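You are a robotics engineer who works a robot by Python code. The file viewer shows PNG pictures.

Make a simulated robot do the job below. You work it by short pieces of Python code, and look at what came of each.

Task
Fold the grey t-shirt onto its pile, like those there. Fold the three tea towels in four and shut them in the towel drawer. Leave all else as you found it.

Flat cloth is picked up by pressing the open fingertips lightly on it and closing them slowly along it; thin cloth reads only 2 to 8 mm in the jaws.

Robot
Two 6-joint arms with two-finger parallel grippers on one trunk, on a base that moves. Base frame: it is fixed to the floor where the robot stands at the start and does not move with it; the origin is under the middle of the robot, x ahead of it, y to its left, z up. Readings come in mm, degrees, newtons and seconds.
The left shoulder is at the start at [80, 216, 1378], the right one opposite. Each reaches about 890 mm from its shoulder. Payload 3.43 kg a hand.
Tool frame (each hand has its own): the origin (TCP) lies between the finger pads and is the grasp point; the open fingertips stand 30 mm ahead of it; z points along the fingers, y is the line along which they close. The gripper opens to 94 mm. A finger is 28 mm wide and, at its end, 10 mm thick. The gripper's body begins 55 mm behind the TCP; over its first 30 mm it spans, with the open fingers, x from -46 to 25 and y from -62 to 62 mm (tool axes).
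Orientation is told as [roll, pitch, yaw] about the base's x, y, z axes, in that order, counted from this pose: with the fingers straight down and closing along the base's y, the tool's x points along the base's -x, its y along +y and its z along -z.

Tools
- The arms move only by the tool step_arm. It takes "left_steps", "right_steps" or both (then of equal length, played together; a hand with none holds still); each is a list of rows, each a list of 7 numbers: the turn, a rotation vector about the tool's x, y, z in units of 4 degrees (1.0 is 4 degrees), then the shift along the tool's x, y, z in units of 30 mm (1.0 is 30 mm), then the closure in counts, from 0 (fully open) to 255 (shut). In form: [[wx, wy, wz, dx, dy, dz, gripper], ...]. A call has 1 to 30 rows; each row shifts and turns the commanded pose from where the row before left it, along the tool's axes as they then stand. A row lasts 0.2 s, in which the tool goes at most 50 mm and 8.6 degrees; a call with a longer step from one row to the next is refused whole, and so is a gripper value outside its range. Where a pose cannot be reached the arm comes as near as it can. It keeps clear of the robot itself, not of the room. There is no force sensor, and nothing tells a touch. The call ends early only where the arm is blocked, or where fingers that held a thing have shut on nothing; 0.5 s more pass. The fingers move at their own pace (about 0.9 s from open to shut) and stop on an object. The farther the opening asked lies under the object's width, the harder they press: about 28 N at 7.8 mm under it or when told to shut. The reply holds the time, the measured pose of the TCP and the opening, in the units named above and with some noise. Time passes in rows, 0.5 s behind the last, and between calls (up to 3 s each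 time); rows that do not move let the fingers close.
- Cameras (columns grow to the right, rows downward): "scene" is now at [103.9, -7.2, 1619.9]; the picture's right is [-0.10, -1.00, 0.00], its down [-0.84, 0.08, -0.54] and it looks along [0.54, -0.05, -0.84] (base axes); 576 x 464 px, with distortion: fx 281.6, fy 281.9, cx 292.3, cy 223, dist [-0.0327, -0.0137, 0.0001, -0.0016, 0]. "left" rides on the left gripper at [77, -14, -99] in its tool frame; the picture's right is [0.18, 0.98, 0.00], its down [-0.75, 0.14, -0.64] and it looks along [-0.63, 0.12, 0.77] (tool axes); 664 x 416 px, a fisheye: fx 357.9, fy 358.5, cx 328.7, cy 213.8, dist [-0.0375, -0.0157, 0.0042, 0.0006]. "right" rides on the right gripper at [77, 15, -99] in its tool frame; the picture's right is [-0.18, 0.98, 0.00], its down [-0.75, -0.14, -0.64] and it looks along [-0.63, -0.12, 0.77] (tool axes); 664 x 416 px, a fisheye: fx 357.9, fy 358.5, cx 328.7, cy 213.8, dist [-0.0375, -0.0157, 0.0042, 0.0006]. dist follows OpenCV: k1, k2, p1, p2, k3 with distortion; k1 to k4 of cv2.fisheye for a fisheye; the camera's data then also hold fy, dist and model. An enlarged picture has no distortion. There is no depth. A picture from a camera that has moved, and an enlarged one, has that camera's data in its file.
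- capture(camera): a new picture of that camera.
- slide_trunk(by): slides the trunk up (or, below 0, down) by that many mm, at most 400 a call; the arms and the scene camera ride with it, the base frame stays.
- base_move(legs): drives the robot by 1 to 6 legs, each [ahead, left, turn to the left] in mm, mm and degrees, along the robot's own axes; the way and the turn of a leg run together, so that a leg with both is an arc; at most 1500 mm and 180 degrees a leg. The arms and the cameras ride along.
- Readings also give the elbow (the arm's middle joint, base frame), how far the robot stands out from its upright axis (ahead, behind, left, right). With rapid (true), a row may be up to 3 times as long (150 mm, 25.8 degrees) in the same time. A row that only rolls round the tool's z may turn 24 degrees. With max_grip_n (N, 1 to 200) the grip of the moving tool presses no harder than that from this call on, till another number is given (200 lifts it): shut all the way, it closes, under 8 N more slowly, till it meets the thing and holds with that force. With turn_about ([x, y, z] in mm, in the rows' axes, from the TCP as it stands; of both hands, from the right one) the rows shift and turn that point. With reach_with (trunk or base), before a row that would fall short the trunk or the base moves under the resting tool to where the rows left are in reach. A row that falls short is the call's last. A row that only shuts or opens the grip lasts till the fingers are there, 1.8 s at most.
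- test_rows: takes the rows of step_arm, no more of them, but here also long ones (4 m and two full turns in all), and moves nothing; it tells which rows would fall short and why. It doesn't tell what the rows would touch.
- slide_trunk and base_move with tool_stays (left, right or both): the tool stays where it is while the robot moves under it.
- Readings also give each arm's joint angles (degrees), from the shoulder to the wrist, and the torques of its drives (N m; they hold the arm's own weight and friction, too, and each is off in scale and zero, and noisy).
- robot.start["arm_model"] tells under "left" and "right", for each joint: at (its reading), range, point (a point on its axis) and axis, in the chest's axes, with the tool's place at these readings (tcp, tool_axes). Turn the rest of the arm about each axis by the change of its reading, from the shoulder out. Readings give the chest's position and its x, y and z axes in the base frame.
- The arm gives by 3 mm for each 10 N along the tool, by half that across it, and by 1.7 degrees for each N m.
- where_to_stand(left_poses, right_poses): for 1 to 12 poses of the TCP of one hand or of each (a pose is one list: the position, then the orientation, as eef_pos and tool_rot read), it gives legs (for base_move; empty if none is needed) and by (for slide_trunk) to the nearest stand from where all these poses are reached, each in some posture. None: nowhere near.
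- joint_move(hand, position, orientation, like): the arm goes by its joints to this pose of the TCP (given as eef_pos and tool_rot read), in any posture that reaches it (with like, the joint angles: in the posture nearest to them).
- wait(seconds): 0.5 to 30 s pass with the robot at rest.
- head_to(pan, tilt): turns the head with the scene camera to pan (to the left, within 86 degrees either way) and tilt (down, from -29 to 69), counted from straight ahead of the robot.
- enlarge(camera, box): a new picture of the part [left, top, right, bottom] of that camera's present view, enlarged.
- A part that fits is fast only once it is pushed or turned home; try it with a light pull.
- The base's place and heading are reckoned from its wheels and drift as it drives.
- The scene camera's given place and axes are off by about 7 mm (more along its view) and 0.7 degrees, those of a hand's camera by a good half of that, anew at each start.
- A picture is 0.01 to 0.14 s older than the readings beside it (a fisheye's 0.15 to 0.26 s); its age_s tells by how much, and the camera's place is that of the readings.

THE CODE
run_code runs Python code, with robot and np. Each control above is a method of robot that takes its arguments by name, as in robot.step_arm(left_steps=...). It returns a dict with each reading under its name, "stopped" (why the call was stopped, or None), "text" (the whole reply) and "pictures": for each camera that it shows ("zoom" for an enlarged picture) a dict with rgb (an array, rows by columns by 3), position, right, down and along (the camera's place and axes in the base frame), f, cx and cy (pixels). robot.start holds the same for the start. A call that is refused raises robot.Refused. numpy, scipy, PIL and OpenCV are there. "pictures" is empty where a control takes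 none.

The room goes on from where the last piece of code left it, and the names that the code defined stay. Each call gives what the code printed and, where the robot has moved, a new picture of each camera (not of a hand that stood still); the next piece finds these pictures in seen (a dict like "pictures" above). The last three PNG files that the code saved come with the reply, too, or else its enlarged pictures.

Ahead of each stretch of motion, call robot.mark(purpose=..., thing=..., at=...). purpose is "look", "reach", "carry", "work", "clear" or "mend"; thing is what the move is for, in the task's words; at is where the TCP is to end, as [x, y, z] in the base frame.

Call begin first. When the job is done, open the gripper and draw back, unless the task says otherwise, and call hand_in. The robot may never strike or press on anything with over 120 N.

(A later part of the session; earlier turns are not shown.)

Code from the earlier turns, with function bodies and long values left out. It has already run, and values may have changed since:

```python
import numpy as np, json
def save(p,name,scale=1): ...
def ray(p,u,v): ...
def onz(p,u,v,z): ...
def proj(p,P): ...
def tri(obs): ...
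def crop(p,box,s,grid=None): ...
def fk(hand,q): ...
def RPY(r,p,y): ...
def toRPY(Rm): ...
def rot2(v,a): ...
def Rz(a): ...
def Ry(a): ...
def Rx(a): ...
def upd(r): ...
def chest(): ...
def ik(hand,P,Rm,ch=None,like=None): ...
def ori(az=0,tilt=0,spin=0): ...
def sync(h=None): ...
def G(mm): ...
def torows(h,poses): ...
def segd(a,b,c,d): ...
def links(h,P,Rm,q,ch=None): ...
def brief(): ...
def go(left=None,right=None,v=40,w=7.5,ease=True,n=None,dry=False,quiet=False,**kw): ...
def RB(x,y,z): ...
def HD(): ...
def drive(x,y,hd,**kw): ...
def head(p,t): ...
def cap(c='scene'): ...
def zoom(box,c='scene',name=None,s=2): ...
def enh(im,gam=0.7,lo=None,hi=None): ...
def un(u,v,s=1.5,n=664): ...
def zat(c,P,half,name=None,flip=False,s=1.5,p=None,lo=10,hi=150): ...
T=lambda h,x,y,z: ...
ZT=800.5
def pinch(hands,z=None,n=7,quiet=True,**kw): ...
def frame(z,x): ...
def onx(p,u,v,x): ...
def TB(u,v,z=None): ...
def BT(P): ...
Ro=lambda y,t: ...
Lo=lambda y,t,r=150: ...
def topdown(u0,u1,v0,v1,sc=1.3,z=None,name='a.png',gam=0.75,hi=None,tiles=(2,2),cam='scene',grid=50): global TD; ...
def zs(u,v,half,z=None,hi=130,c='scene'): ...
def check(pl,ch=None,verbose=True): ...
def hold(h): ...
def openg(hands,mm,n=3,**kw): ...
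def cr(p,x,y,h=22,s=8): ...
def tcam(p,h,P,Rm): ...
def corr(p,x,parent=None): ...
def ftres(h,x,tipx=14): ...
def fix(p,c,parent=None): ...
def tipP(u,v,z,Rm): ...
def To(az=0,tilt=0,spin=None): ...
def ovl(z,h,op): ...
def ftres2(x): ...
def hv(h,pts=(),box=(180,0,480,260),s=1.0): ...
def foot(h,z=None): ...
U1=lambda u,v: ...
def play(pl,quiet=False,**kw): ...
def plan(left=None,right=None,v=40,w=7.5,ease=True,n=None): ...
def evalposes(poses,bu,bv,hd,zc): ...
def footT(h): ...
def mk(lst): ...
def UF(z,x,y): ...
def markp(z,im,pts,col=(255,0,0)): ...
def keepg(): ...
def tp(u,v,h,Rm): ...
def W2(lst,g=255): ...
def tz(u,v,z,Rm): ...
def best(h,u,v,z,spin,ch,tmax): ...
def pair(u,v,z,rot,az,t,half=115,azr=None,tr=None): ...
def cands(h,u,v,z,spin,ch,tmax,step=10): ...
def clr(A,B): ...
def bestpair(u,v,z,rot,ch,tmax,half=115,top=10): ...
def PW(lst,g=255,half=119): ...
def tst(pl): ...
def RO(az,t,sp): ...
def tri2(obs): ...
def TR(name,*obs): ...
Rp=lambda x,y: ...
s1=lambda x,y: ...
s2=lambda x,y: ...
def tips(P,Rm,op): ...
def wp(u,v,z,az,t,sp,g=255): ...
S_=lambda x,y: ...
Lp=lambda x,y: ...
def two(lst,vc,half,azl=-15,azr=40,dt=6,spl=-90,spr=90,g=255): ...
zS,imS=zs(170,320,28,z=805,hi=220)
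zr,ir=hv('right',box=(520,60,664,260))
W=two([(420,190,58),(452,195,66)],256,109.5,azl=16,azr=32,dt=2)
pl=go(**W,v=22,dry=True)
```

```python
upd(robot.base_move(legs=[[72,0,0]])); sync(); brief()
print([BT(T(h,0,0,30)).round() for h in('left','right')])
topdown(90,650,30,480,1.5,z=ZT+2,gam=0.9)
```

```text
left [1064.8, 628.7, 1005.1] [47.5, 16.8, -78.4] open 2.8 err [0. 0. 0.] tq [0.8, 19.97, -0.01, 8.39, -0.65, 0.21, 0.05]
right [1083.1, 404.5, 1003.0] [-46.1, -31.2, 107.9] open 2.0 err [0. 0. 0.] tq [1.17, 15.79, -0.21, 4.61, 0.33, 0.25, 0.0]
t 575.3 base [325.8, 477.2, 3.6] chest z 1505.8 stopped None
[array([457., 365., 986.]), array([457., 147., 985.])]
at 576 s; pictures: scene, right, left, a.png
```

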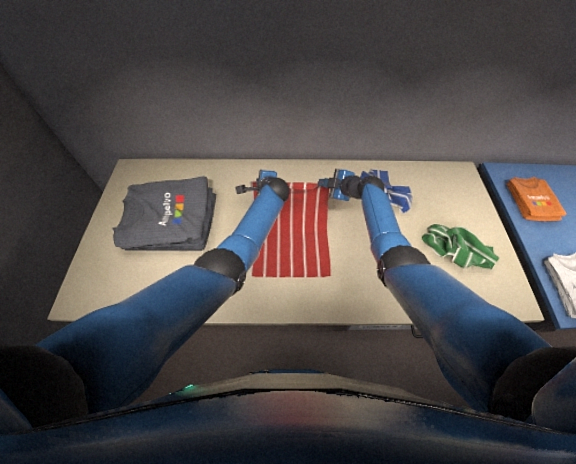

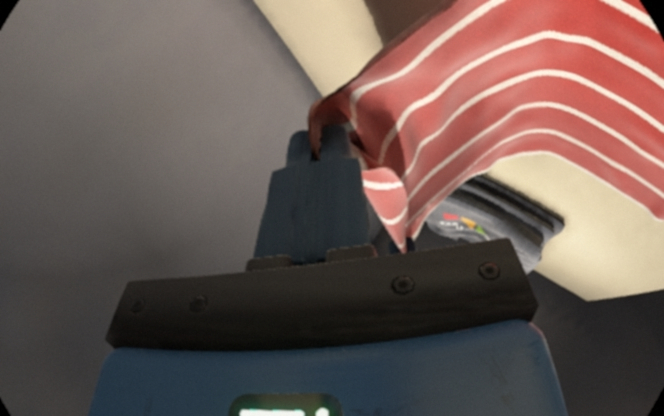

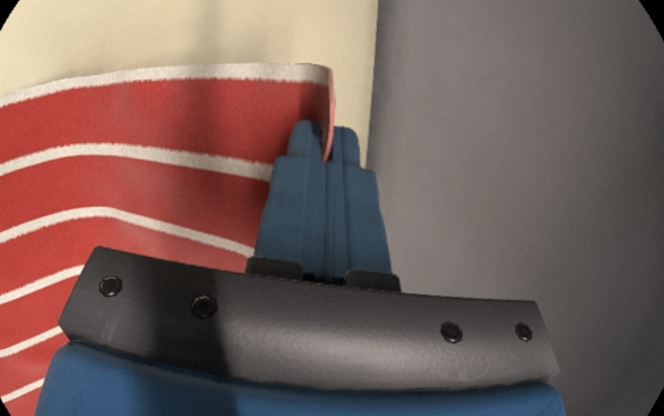

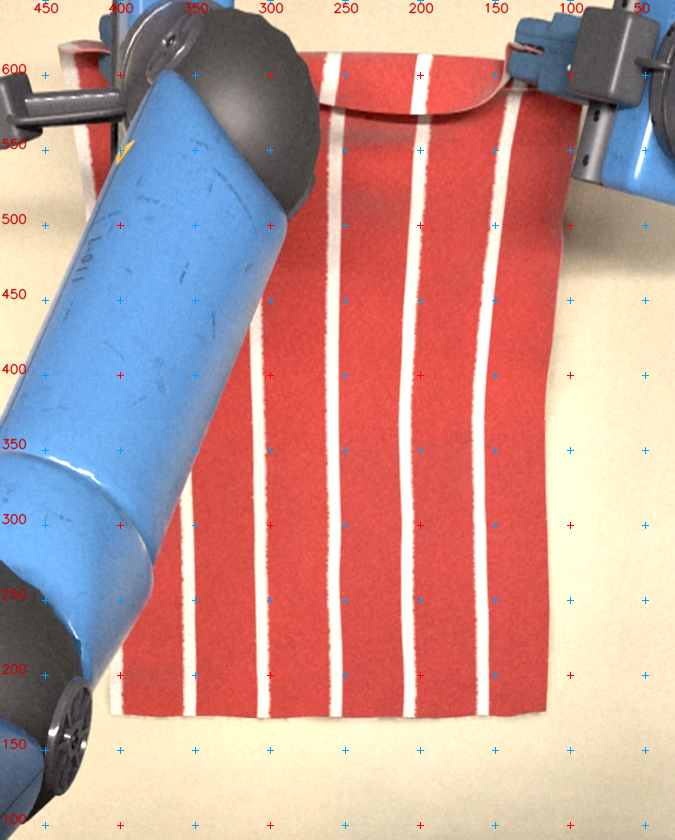

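```python
WL=[wp(u,v,ZT+h,az,t,sp) for u,v,h,az,t,sp in [(398,368,184,20,45,-88),(335,370,172,18,41,-86),(268,370,130,15,37,-84),(222,370,75,12,34,-82),(203,370,38,10,32,-82)]]
WR=[wp(u,v,ZT+h,az,t,sp) for u,v,h,az,t,sp in [(398,150,184,42,50,94),(335,152,172,45,47,100),(268,152,130,50,45,108),(222,152,75,54,43,116),(203,152,38,56,42,120)]]
pl=go(left=WL,right=WR,v=24,dry=True); tst(pl)
if check(pl,verbose=False): play(pl)
topdown(100,460,50,470,1.8,z=ZT+6,gam=0.9)
zl,il=hv('left',box=(100,0,560,300)); zr,ir=hv('right',box=(100,0,560,300))
save(np.hstack([il,ir]),'b.png',1)
```

```text
left rows 19 margin 13.7 at 0 [-18  35   0  45 -42 -47 -51] jump 8
right rows 19 margin 12.3 at 0 [   1   35    0   43   49  -45 -118] jump 8
arm-arm clearance 128 at 0
left arm-table 182 at 18 hand body-table 76 at 18
right arm-table 158 at 18 hand body-table 57 at 18
every row is in reach
left [815.0, 622.0, 864.1] [32.1, 1.2, -77.8] open 2.5 err [-1.3 -0.4  0.2] tq [1.19, 8.76, 0.03, 8.25, -0.33, 0.09, 0.03]
right [835.9, 392.1, 861.2] [-39.0, -17.1, 130.1] open 2.0 err [-1.   0.7  0.4] tq [1.52, 7.51, -0.4, 4.29, 0.2, 0.18, 0.05]
t 579.7 base [325.6, 477.2, 3.6] chest z 1505.8 stopped None
at 580 s; pictures: scene, right, left, a.png, b.png
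```

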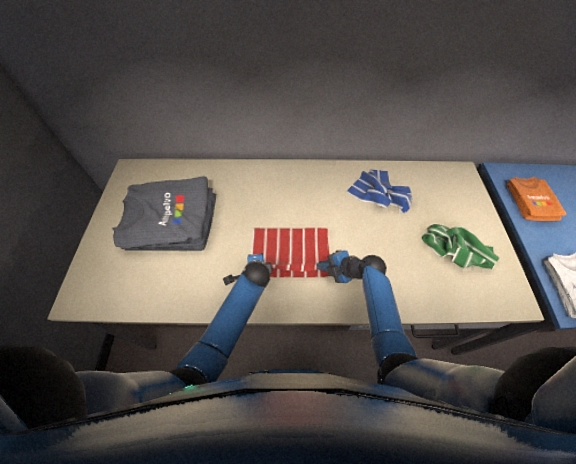

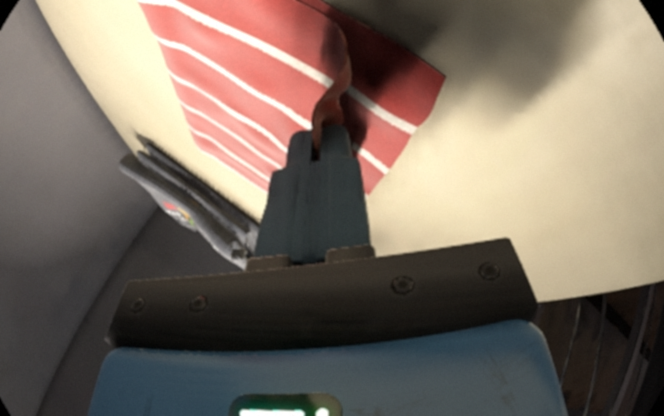

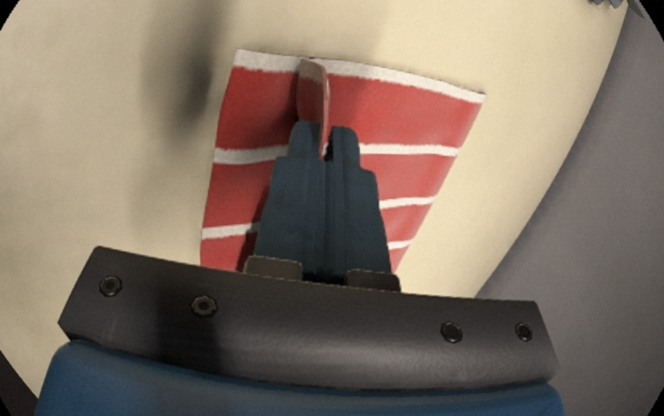

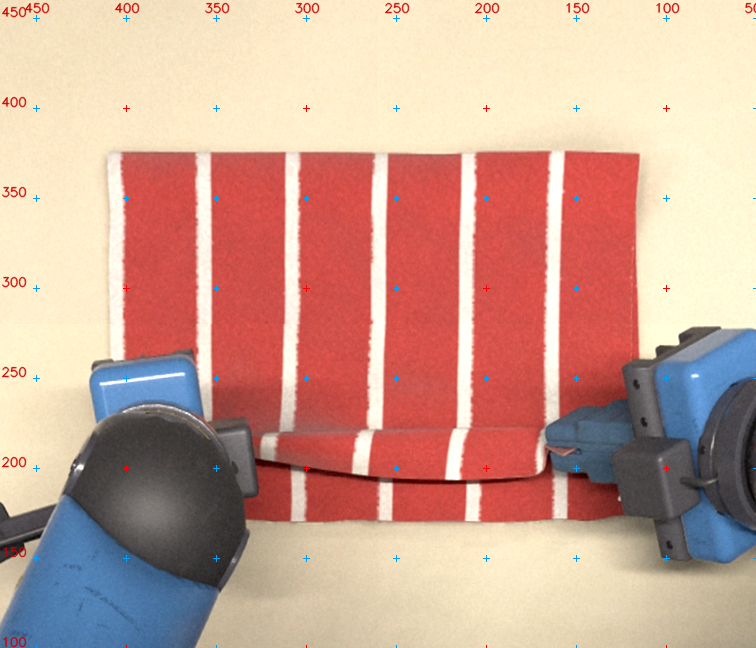

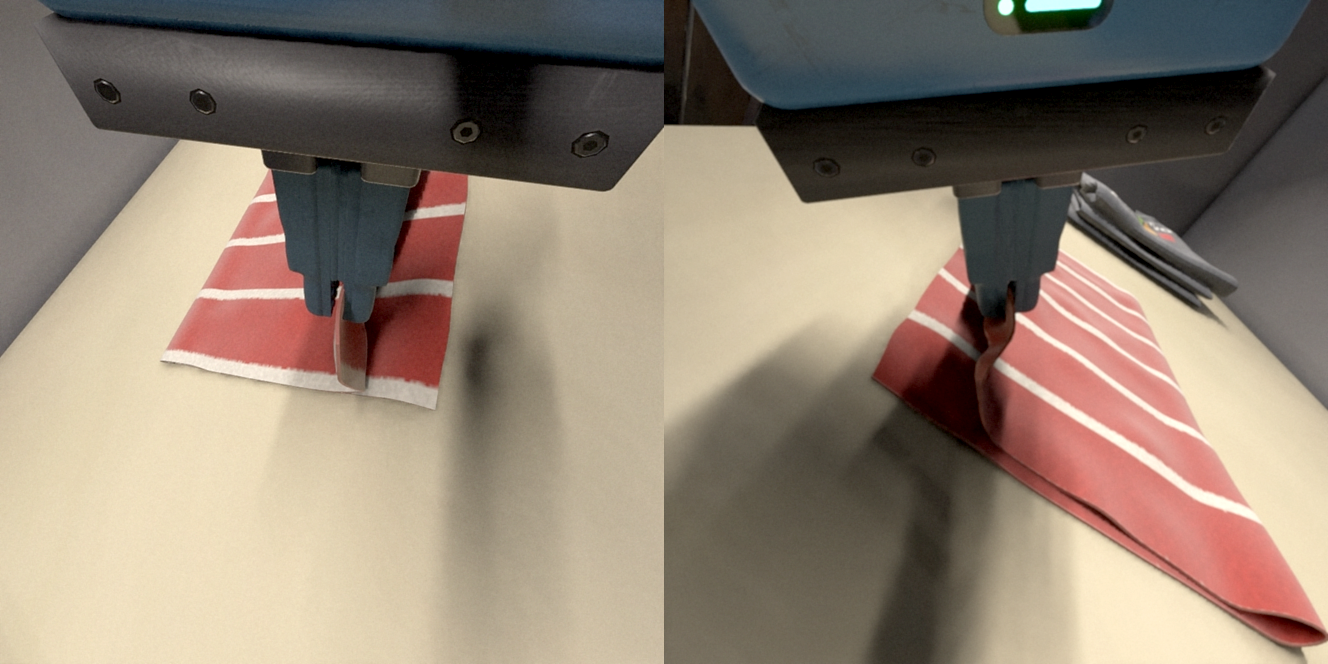

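```python
WL=[wp(192,365,ZT+24,10,32,-84),wp(187,364,ZT+13,8,32,-85)]; WR=[wp(192,147,ZT+24,56,42,120),wp(187,146,ZT+14,56,42,120)]
go(left=WL,right=WR,v=12,quiet=True)
robot.mark(purpose='clear',thing='red tea towel, folded in half',at=[float(x) for x in TB(130,380,930)])
WL=[wp(186,364,ZT+14,8,32,-85,G(10)),wp(184,364,ZT+17,8,32,-85,G(22)),wp(166,365,ZT+26,8,32,-85,G(26)),wp(145,372,ZT+60,5,32,-85,G(30))]
WR=[wp(186,146,ZT+15,56,42,120,G(10)),wp(184,144,ZT+18,56,42,120,G(22)),wp(168,128,ZT+26,56,42,120,G(26)),wp(150,105,ZT+60,50,40,115,G(30))]
go(left=WL,right=WR,v=12,quiet=True); brief()
topdown(100,460,50,470,1.8,z=ZT+5,gam=0.9)
zl,il=hv('left',box=(100,0,560,300)); zr,ir=hv('right',box=(100,0,560,300))
save(np.hstack([il,ir]),'b.png',1)
```

```text
left [757.0, 621.8, 886.7] [31.8, 0.0, -80.9] open 29.7 err [-1.   0.1  0.8] tq [0.39, 5.64, 0.08, 8.06, -0.34, 0.41, 0.14]
right [785.0, 343.3, 883.9] [-37.5, -15.8, 124.4] open 31.1 err [-1.   0.7  0.4] tq [0.93, 5.11, -0.49, 4.01, 0.49, 0.23, -0.1]
t 583.1 base [325.6, 477.2, 3.6] chest z 1505.8 stopped None
at 583 s; pictures: scene, right, left, a.png, b.png
```

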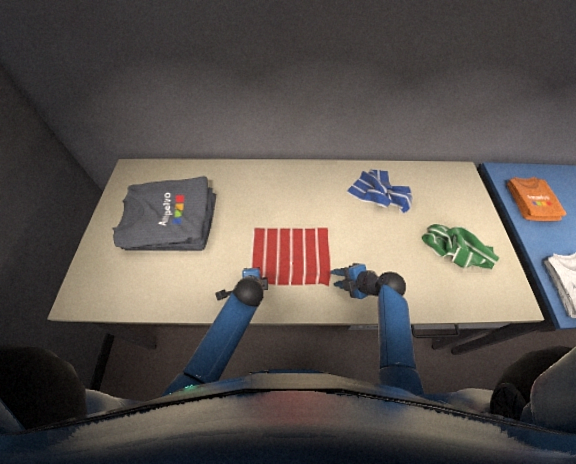

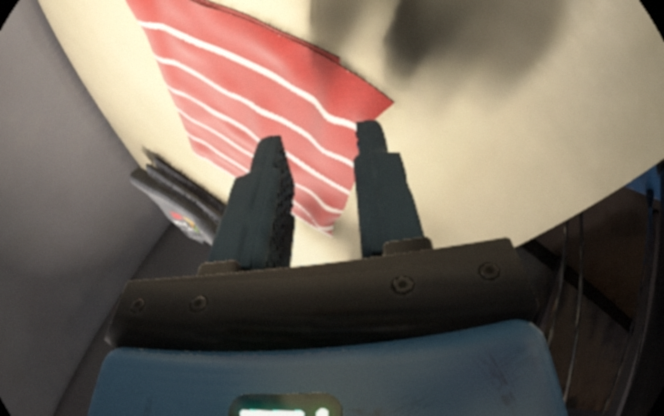

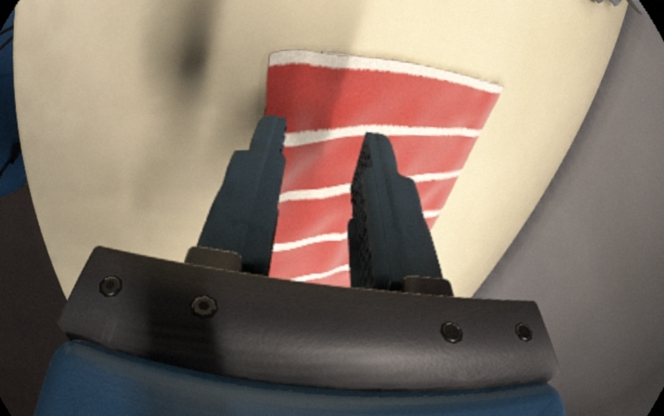

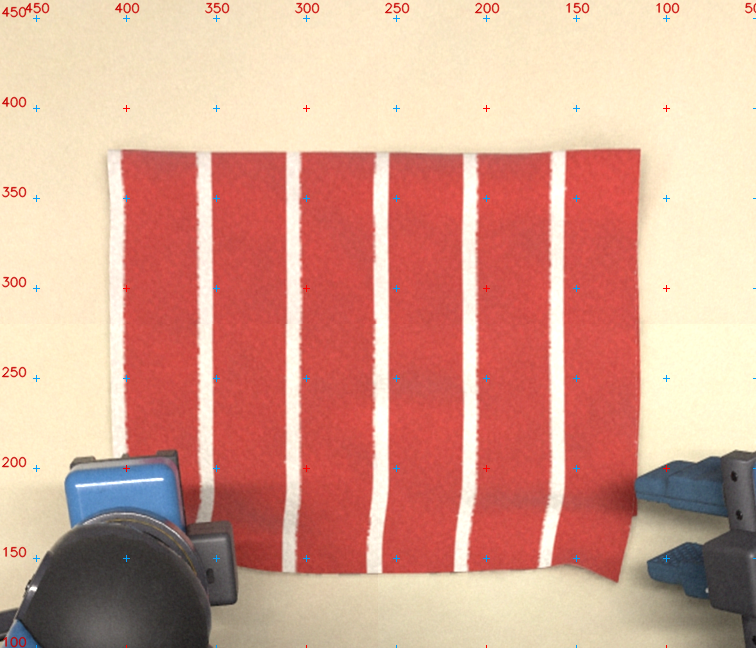

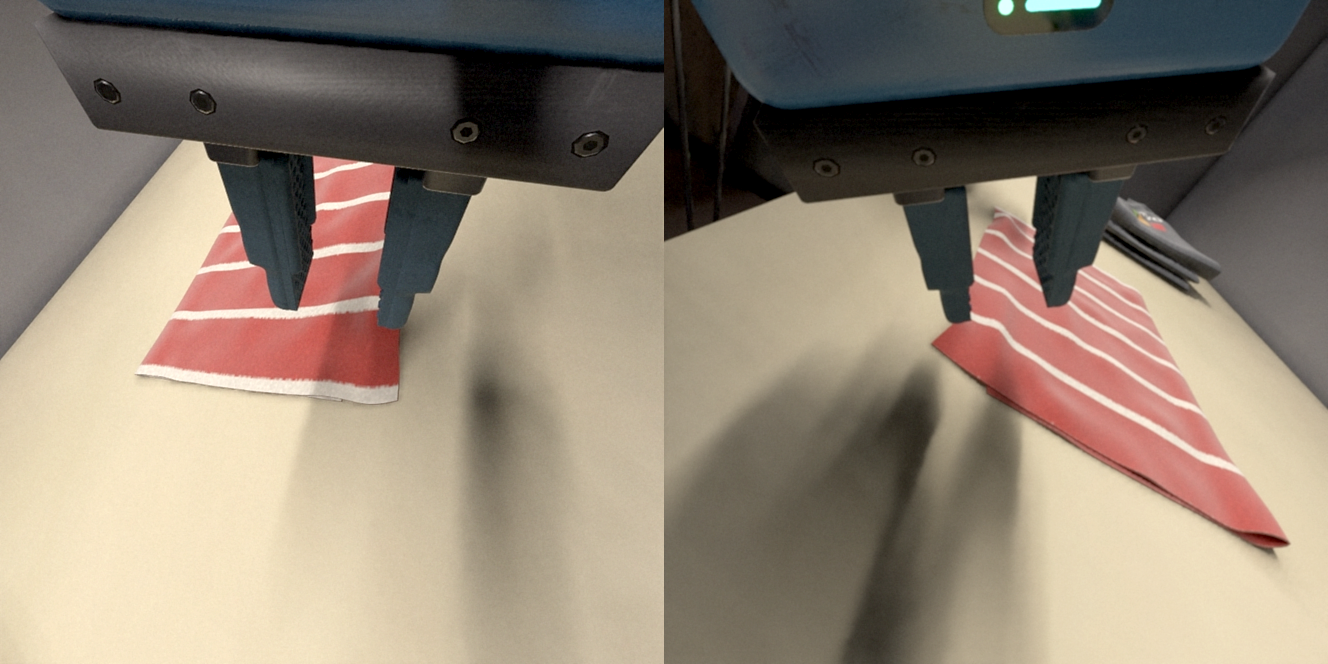

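```python
a=To(0,0,-90); b=To(0,0,90)
robot.mark(purpose='mend',thing='red tea towel: even out the halves',at=[float(x) for x in TB(147,389,831)])
WL=[wp(146,385,ZT+42,0,10,-88,G(42)),wp(147,389,ZT+22,0,0,-90,G(42))]; WR=[wp(146,132,ZT+42,50,12,98,G(42)),wp(147,141,ZT+22,0,0,90,G(42))]
go(left=WL,right=WR,v=25,w=8)
zl,il=hv('left',foot('left'),box=(150,0,510,280)); zr,ir=hv('right',foot('right'),box=(150,0,510,280))
save(np.hstack([il,ir]),'b.png',1)
```

```text
left rows 8 margin 35.5 at 7 [-12   8   0  72   0 -80 -78] jump 6
right rows 8 margin 35.8 at 7 [-15   8   0  71   0 -79 -75] jump 12
arm-arm clearance 132 at 7
left arm-table 202 at 7 hand body-table 102 at 0
right arm-table 191 at 0 hand body-table 86 at 0
left [773.9, 640.9, 852.2] [0.3, 0.2, -86.1] open 41.7 err [-0.6 -0.4 -0.3] tq [0.96, 10.56, 0.14, 8.25, 0.02, -0.14, 0.09]
right [791.5, 393.8, 853.0] [-0.2, -0.2, 93.9] open 41.7 err [-0.3 -0.1  0.5] tq [0.84, 8.39, -0.25, 4.14, -0.08, 0.03, 0.02]
t 585.9 base [325.6, 477.2, 3.6] chest z 1505.8 stopped None
at 586 s; pictures: scene, right, left, b.png
```

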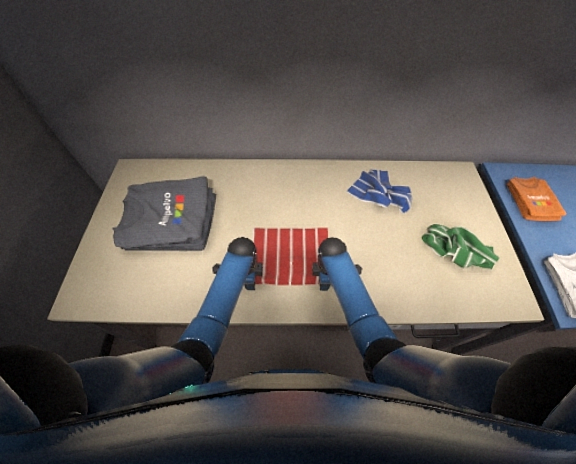

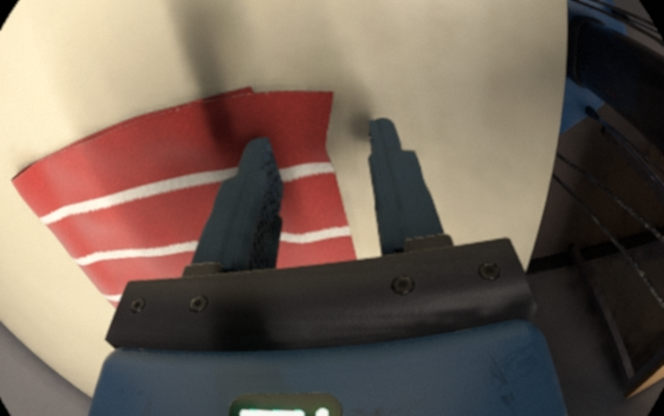

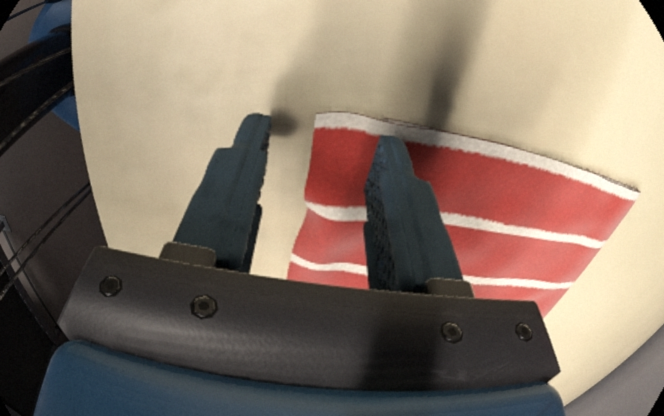

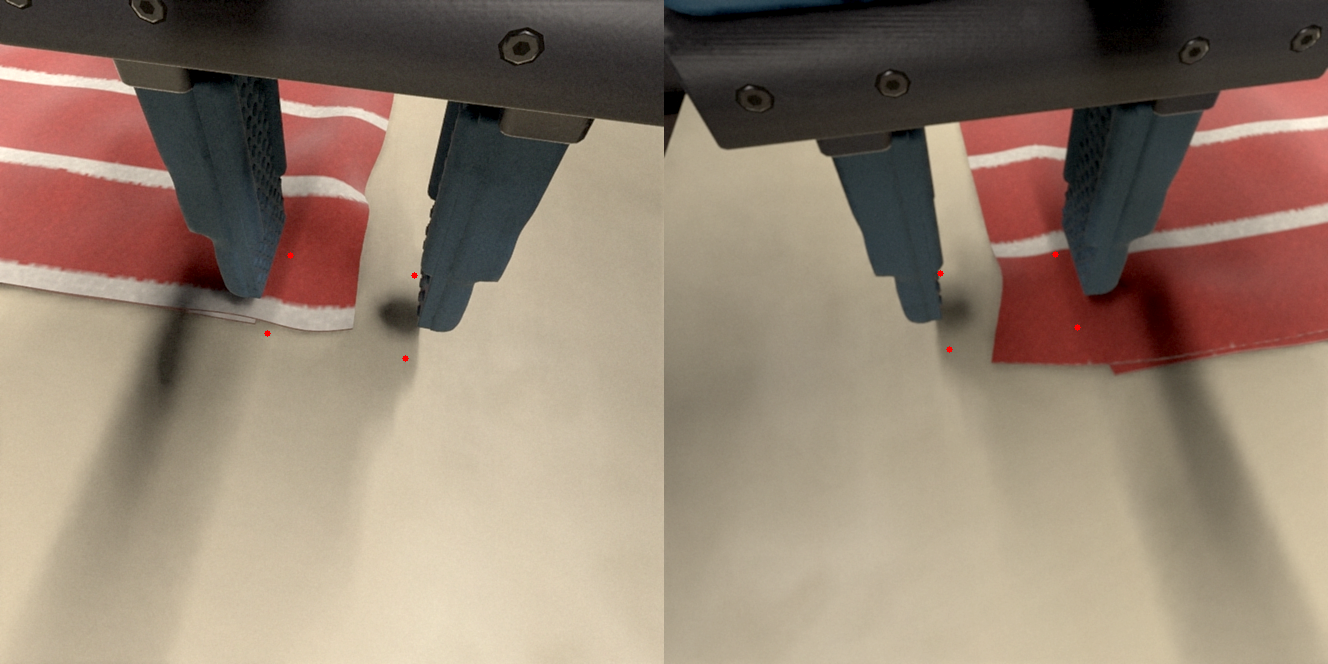

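```python
Lq=lambda x,y,z=ZT+2:BT(onz(zl,*UF(zl,x,y),z)).round(); Rq=lambda x,y,z=ZT+2:BT(onz(zr,*UF(zr,x-664,y),z)).round()
print('L top',Lq(353,328),'bottom',Lq(255,322),'R top',Rq(992,362),'bottom',Rq(1116,374))
go(left=[wp(146,383,ZT+0.2,0,0,-90,G(42))],right=[wp(148,133,ZT+0.2,0,0,90,G(42))],v=14,quiet=True)
pinch(['left','right'],n=6)
WL=[wp(165,383,ZT+40,0,8,-88)]; WR=[wp(165,133,ZT+40,0,8,88)]
go(left=WL,right=WR,v=18,quiet=True); brief()
topdown(100,460,50,470,1.5,z=ZT+3,gam=0.9)
zl,il=hv('left',box=(100,0,560,300)); zr,ir=hv('right',box=(100,0,560,300))
save(np.hstack([il,ir]),'b.png',1)
```

```text
L top [142. 397. 802.] bottom [172. 400. 802.] R top [139. 120. 802.] bottom [175. 110. 802.]
pinch [('left', 0.0, [774.9, 635.0, 832.5]), ('right', 0.0, [794.2, 386.8, 832.6])]
left [788.2, 636.1, 870.5] [8.0, -0.1, -84.2] open 0.0 err [-0.5 -0.2  0.3] tq [0.8, 10.43, 0.07, 8.04, 0.01, 0.01, 0.07]
right [805.9, 387.6, 870.0] [-8.1, -0.2, 91.9] open 0.0 err [-0.3  0.7 -0.2] tq [1.18, 7.99, -0.47, 4.18, -0.13, 0.14, 0.0]
t 596.3 base [325.6, 477.2, 3.6] chest z 1505.8 stopped None
at 596 s; pictures: scene, right, left, a.png, b.png
```

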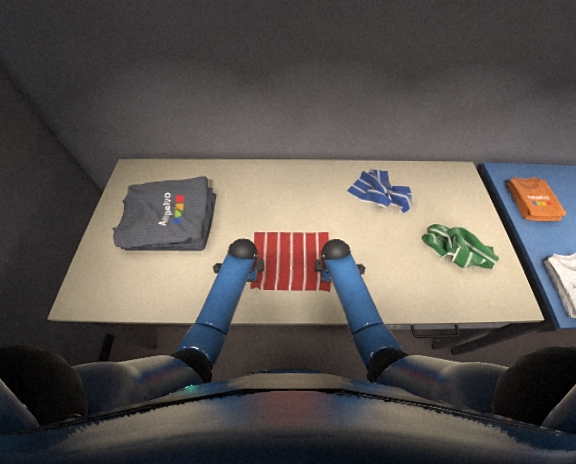

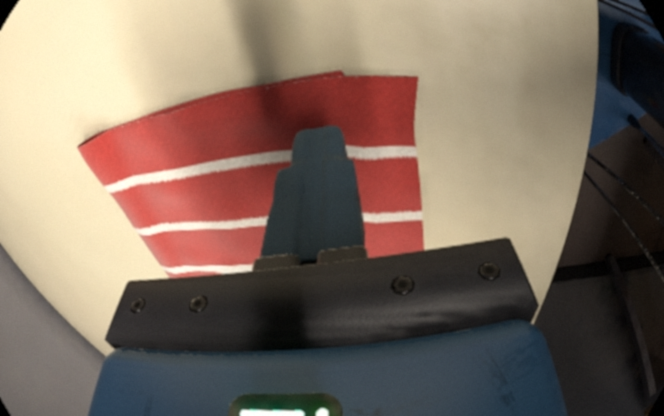

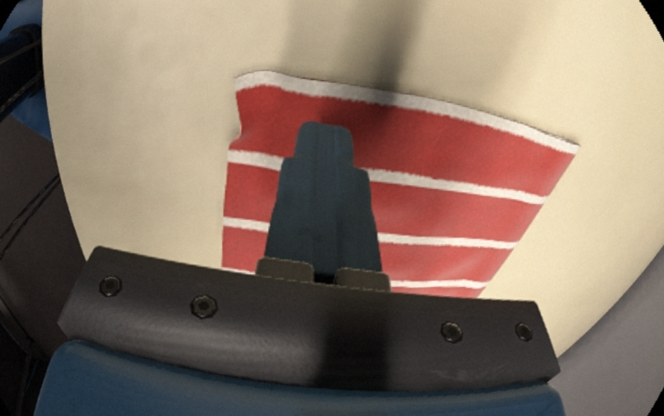

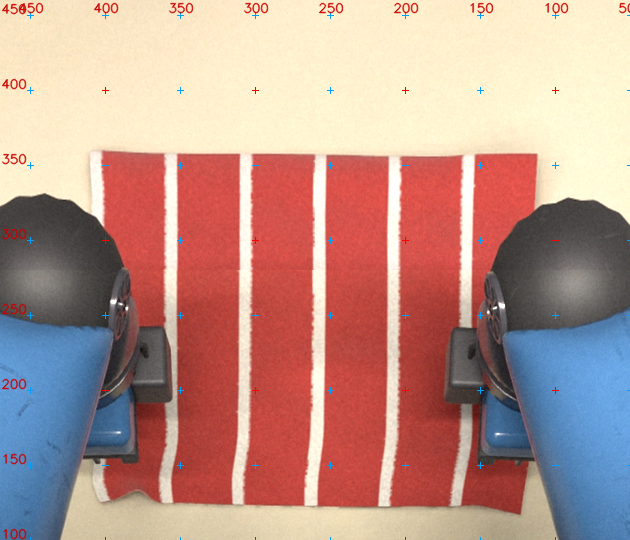

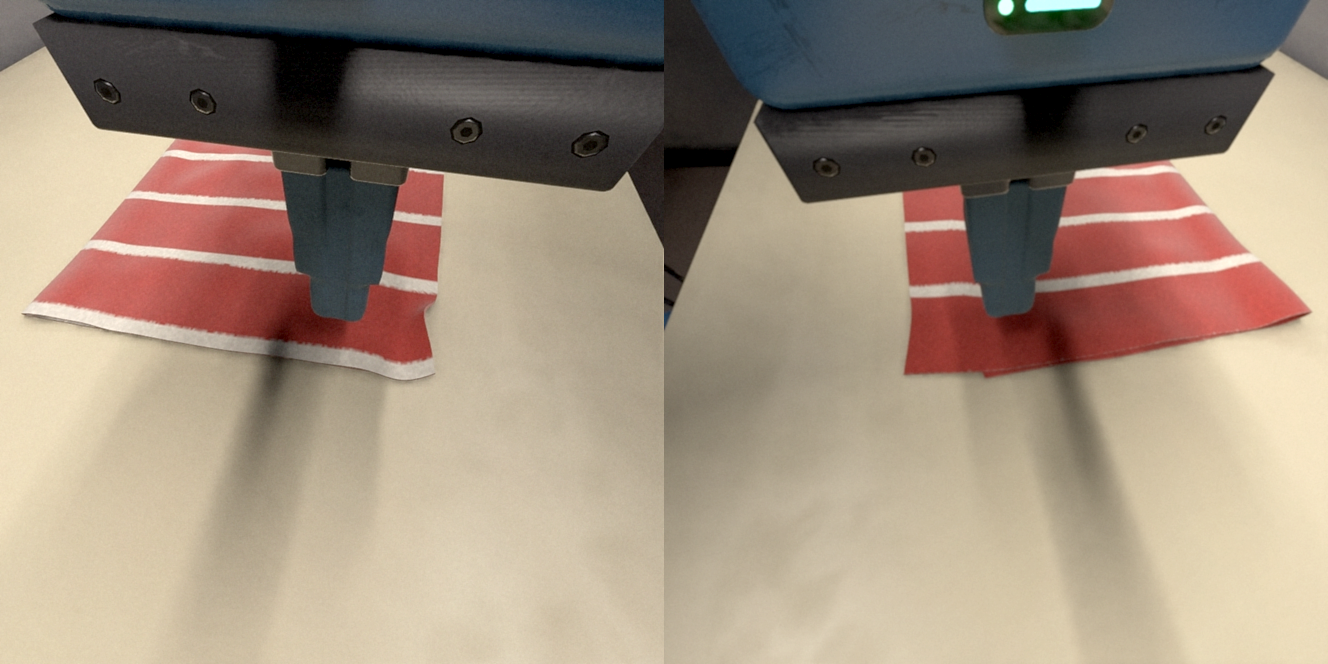

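```python
cl,cr=Lq(435,373),Rq(905,373); print(cl,Lq(425,312),cr,Rq(911,320),Rq(988,377))
uL=cl[0]+1; uR=cr[0]+0.5
def wq(u,v,h,az,t,sp,g=255): return wp(u,v,ZT+h,az,t,sp,g)
go(left=[wq(uL+13,381,18,0,4,-90,G(30)),wq(uL+10.5,380,-1.2,0,2.8,-90,G(32))],right=[wq(uR+13,132,18,0,4,90,G(30)),wq(uR+10.5,132,-1.2,0,2.8,90,G(32))],v=12,quiet=True); brief()
zl,il=hv('left',box=(220,40,440,220)); zr,ir=hv('right',box=(220,40,440,220))
save(np.hstack([il,ir]),'b.png',1)
```

```text
[125. 397. 802.] [131. 368. 802.] [120. 117. 802.] [125. 143. 802.] [157. 109. 802.]
left [762.9, 631.2, 831.3] [3.0, 0.0, -86.0] open 31.9 err [-0.3 -0.3  2. ] tq [0.06, 7.5, 0.01, 6.55, 0.14, -0.2, 0.12]
right [775.0, 383.9, 831.3] [-2.9, 0.0, 93.9] open 30.5 err [-0.   0.2  2. ] tq [0.91, 6.08, -0.44, 3.14, 0.12, 0.2, -0.06]
t 598.1 base [325.6, 477.2, 3.6] chest z 1506.0 stopped None
at 598 s; pictures: scene, right, left, b.png
```

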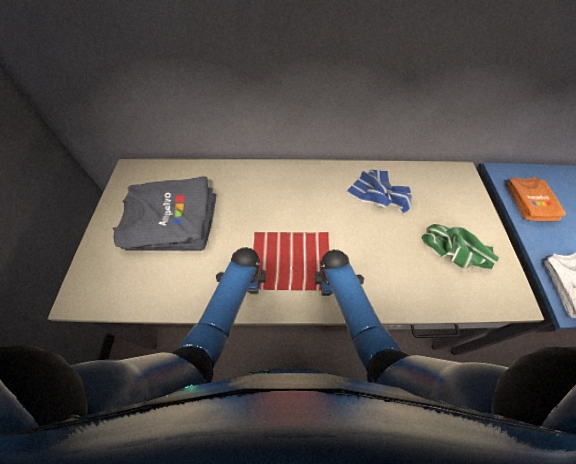

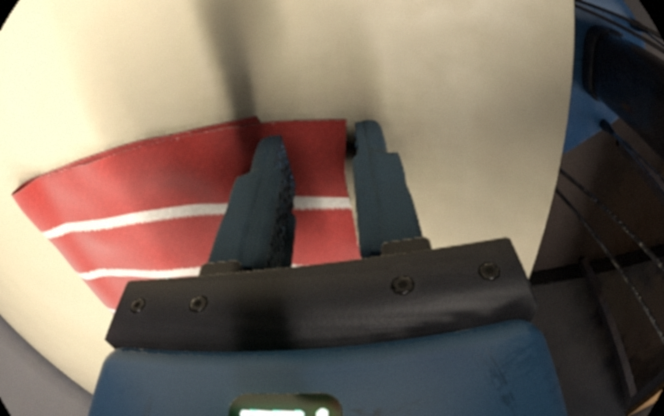

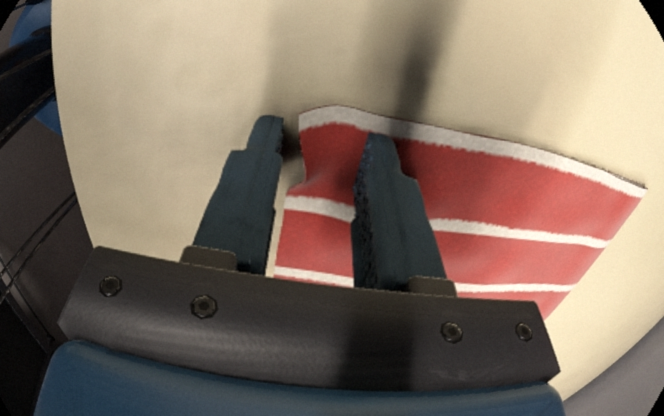

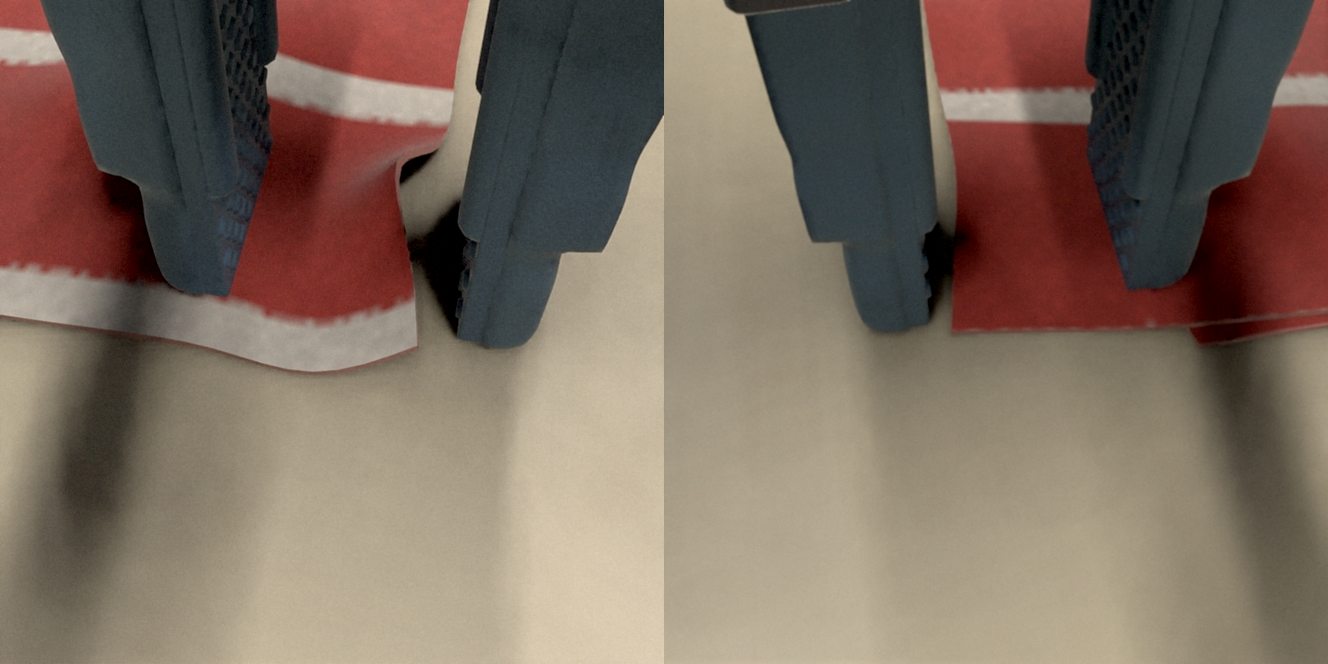

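```python
pinch(['left','right'],n=5)
zl,il=hv('left',box=(220,40,440,220)); zr,ir=hv('right',box=(220,40,440,220))
save(np.hstack([il,ir]),'b.png',1)
```

```text
pinch [('left', 6.7, [763.3, 631.1, 831.9]), ('right', 6.7, [774.9, 384.9, 832.3])]
at 610 s; pictures: scene, right, left, b.png
```

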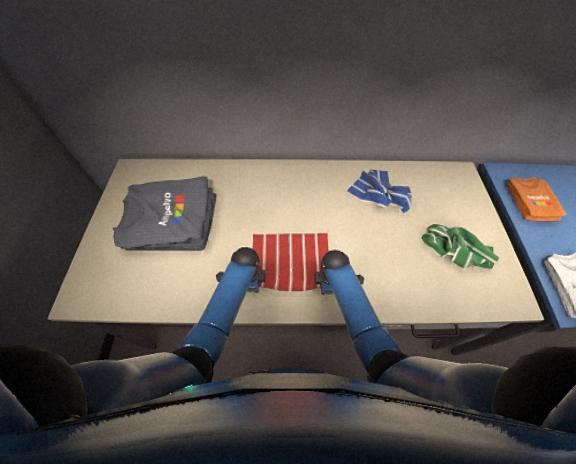

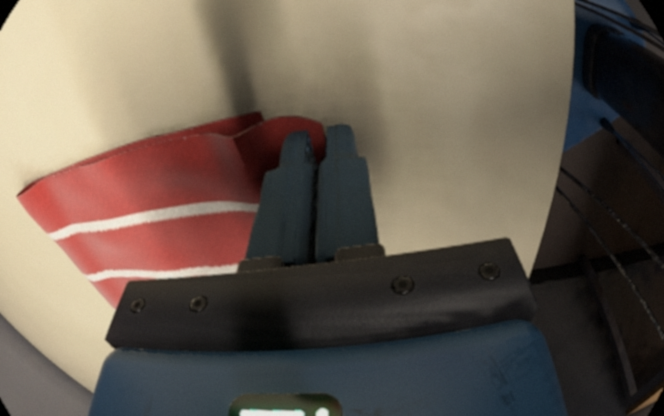

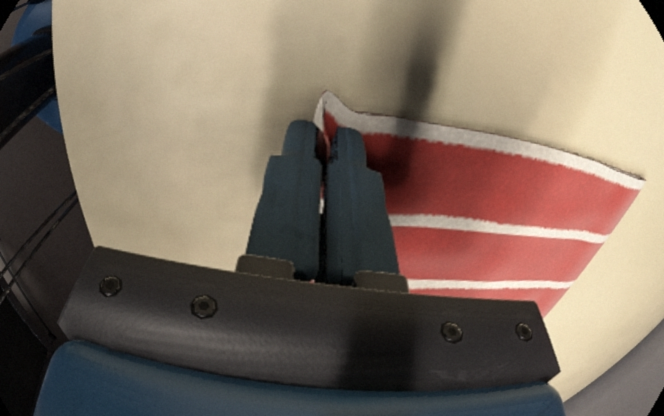

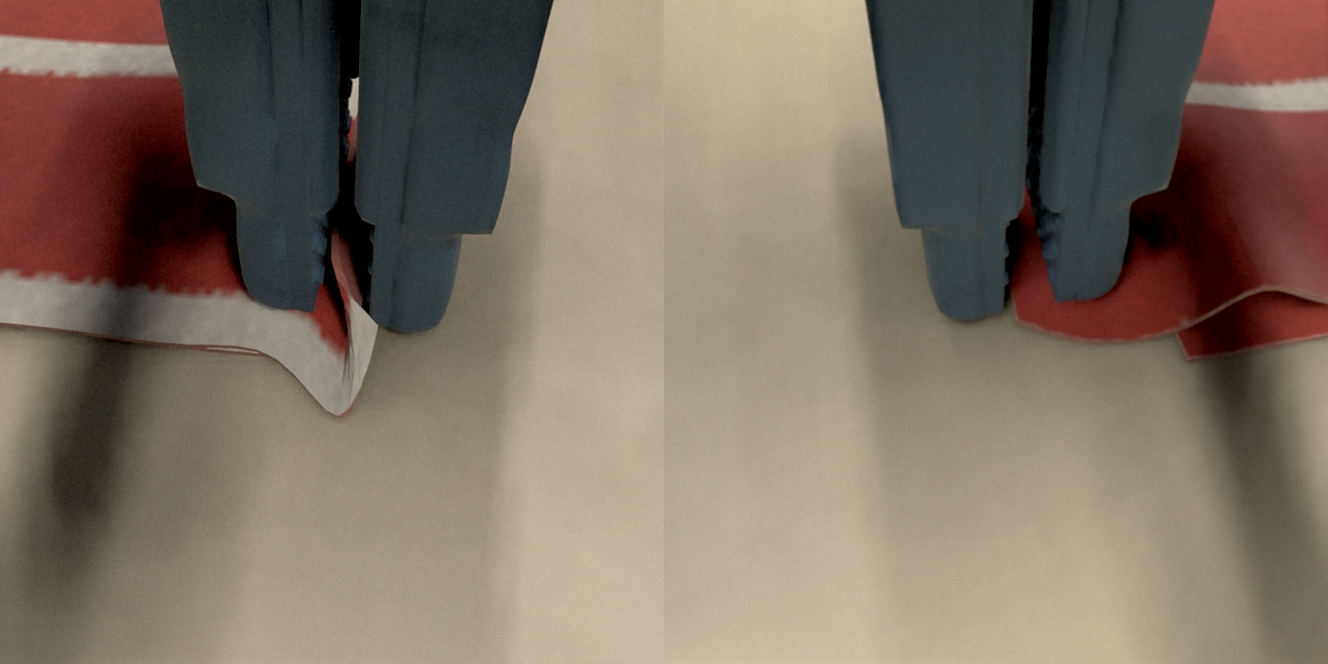

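```python
go(left=[wq(140,380,12,0,4,-90),wq(185,380,55,0,12,-88)],right=[wq(135,132,12,0,4,90),wq(182,132,55,0,12,88)],v=18,quiet=True); brief()
zl,il=hv('left',box=(100,0,560,300)); zr,ir=hv('right',box=(100,0,560,300))
save(np.hstack([il,ir]),'b.png',1)
```

```text
left [806.4, 634.8, 885.3] [11.9, -0.3, -84.0] open 2.0 err [-0.4  0.3  0.5] tq [0.94, 10.23, 0.18, 8.08, -0.01, 0.13, 0.03]
right [821.0, 387.1, 885.3] [-12.0, -0.6, 92.1] open 2.0 err [-0.1  0.2  0.5] tq [1.09, 7.55, -0.49, 4.47, -0.16, 0.25, -0.04]
t 611.4 base [325.6, 477.2, 3.6] chest z 1505.8 stopped None
at 611 s; pictures: scene, right, left, b.png
```

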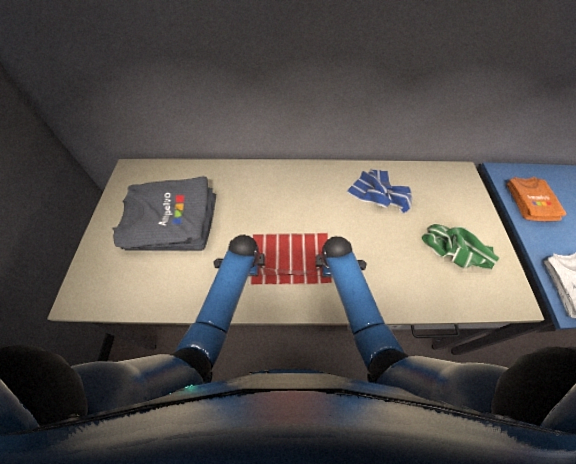

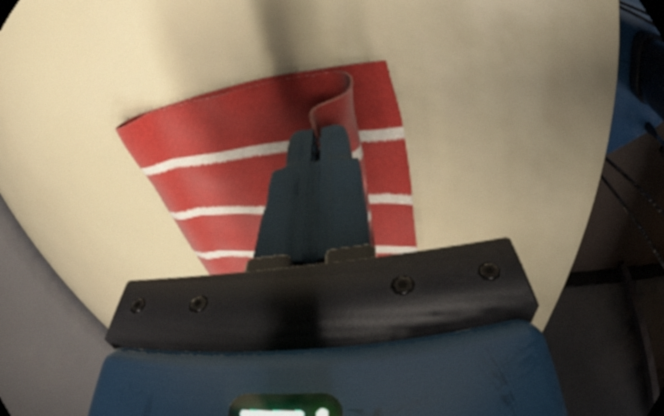

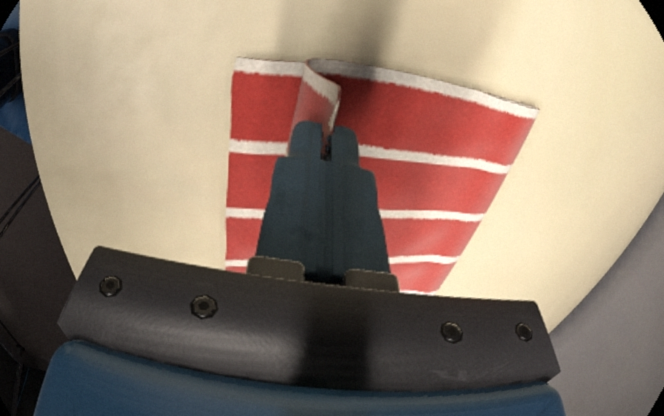

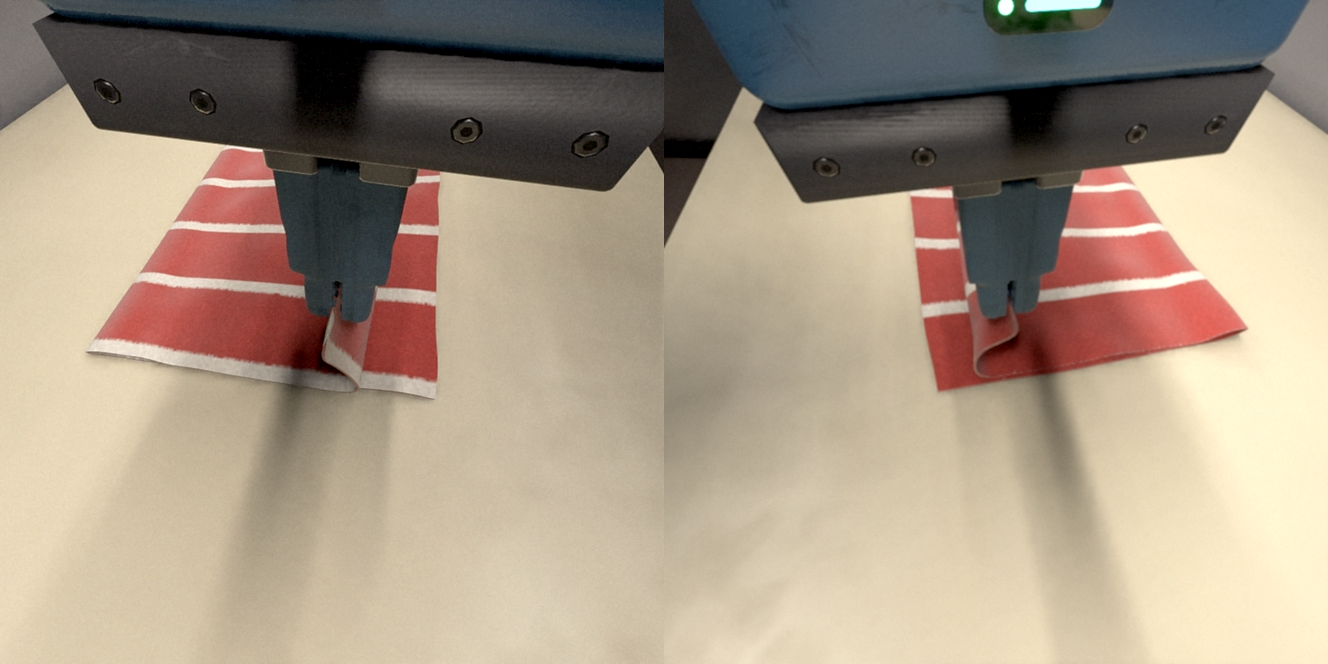

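```python
bl,br=Lq(436,398),Rq(938,390); print(bl,br)
ub=(bl[0]+br[0])/2
P_=[(260,135,22),(335,198,30),(392,186,34),(345,190,30),(275,128,26),(210,62,24),(ub+22,28,24)]
WL=[wq(u,381,h,0,t,-88) for u,h,t in P_]; WR=[wq(u,130,h,0,t,88) for u,h,t in P_]
pl=go(left=WL,right=WR,v=26,dry=True); 
if check(pl,verbose=False): play(pl)
zl,il=hv('left',box=(100,0,560,300)); zr,ir=hv('right',box=(100,0,560,300))
save(np.hstack([il,ir]),'b.png',1)
topdown(100,460,50,470,1.5,z=ZT+3,gam=0.9)
```

```text
[147. 400. 802.] [155. 110. 802.]
left rows 23 margin 39.4 at 6 [-12  13   0  88  -5 -76 -76] jump 7
right rows 23 margin 39.4 at 6 [-12  13   0  88  -5 -76 -76] jump 7
arm-arm clearance 132 at 0
left arm-table 188 at 22 hand body-table 80 at 22
right arm-table 188 at 22 hand body-table 80 at 22
left [788.0, 634.2, 856.6] [24.0, -0.8, -84.1] open 2.0 err [-0.8 -0.1  0.7] tq [0.9, 8.14, 0.13, 8.08, -0.03, 0.19, 0.03]
right [805.8, 384.5, 855.9] [-24.2, -0.8, 92.3] open 2.0 err [-0.5  0.6 -0. ] tq [0.61, 5.81, -0.44, 4.24, -0.21, 0.27, 0.06]
t 616.5 base [325.6, 477.2, 3.6] chest z 1505.8 stopped None
at 616 s; pictures: scene, right, left, b.png, a.png
```

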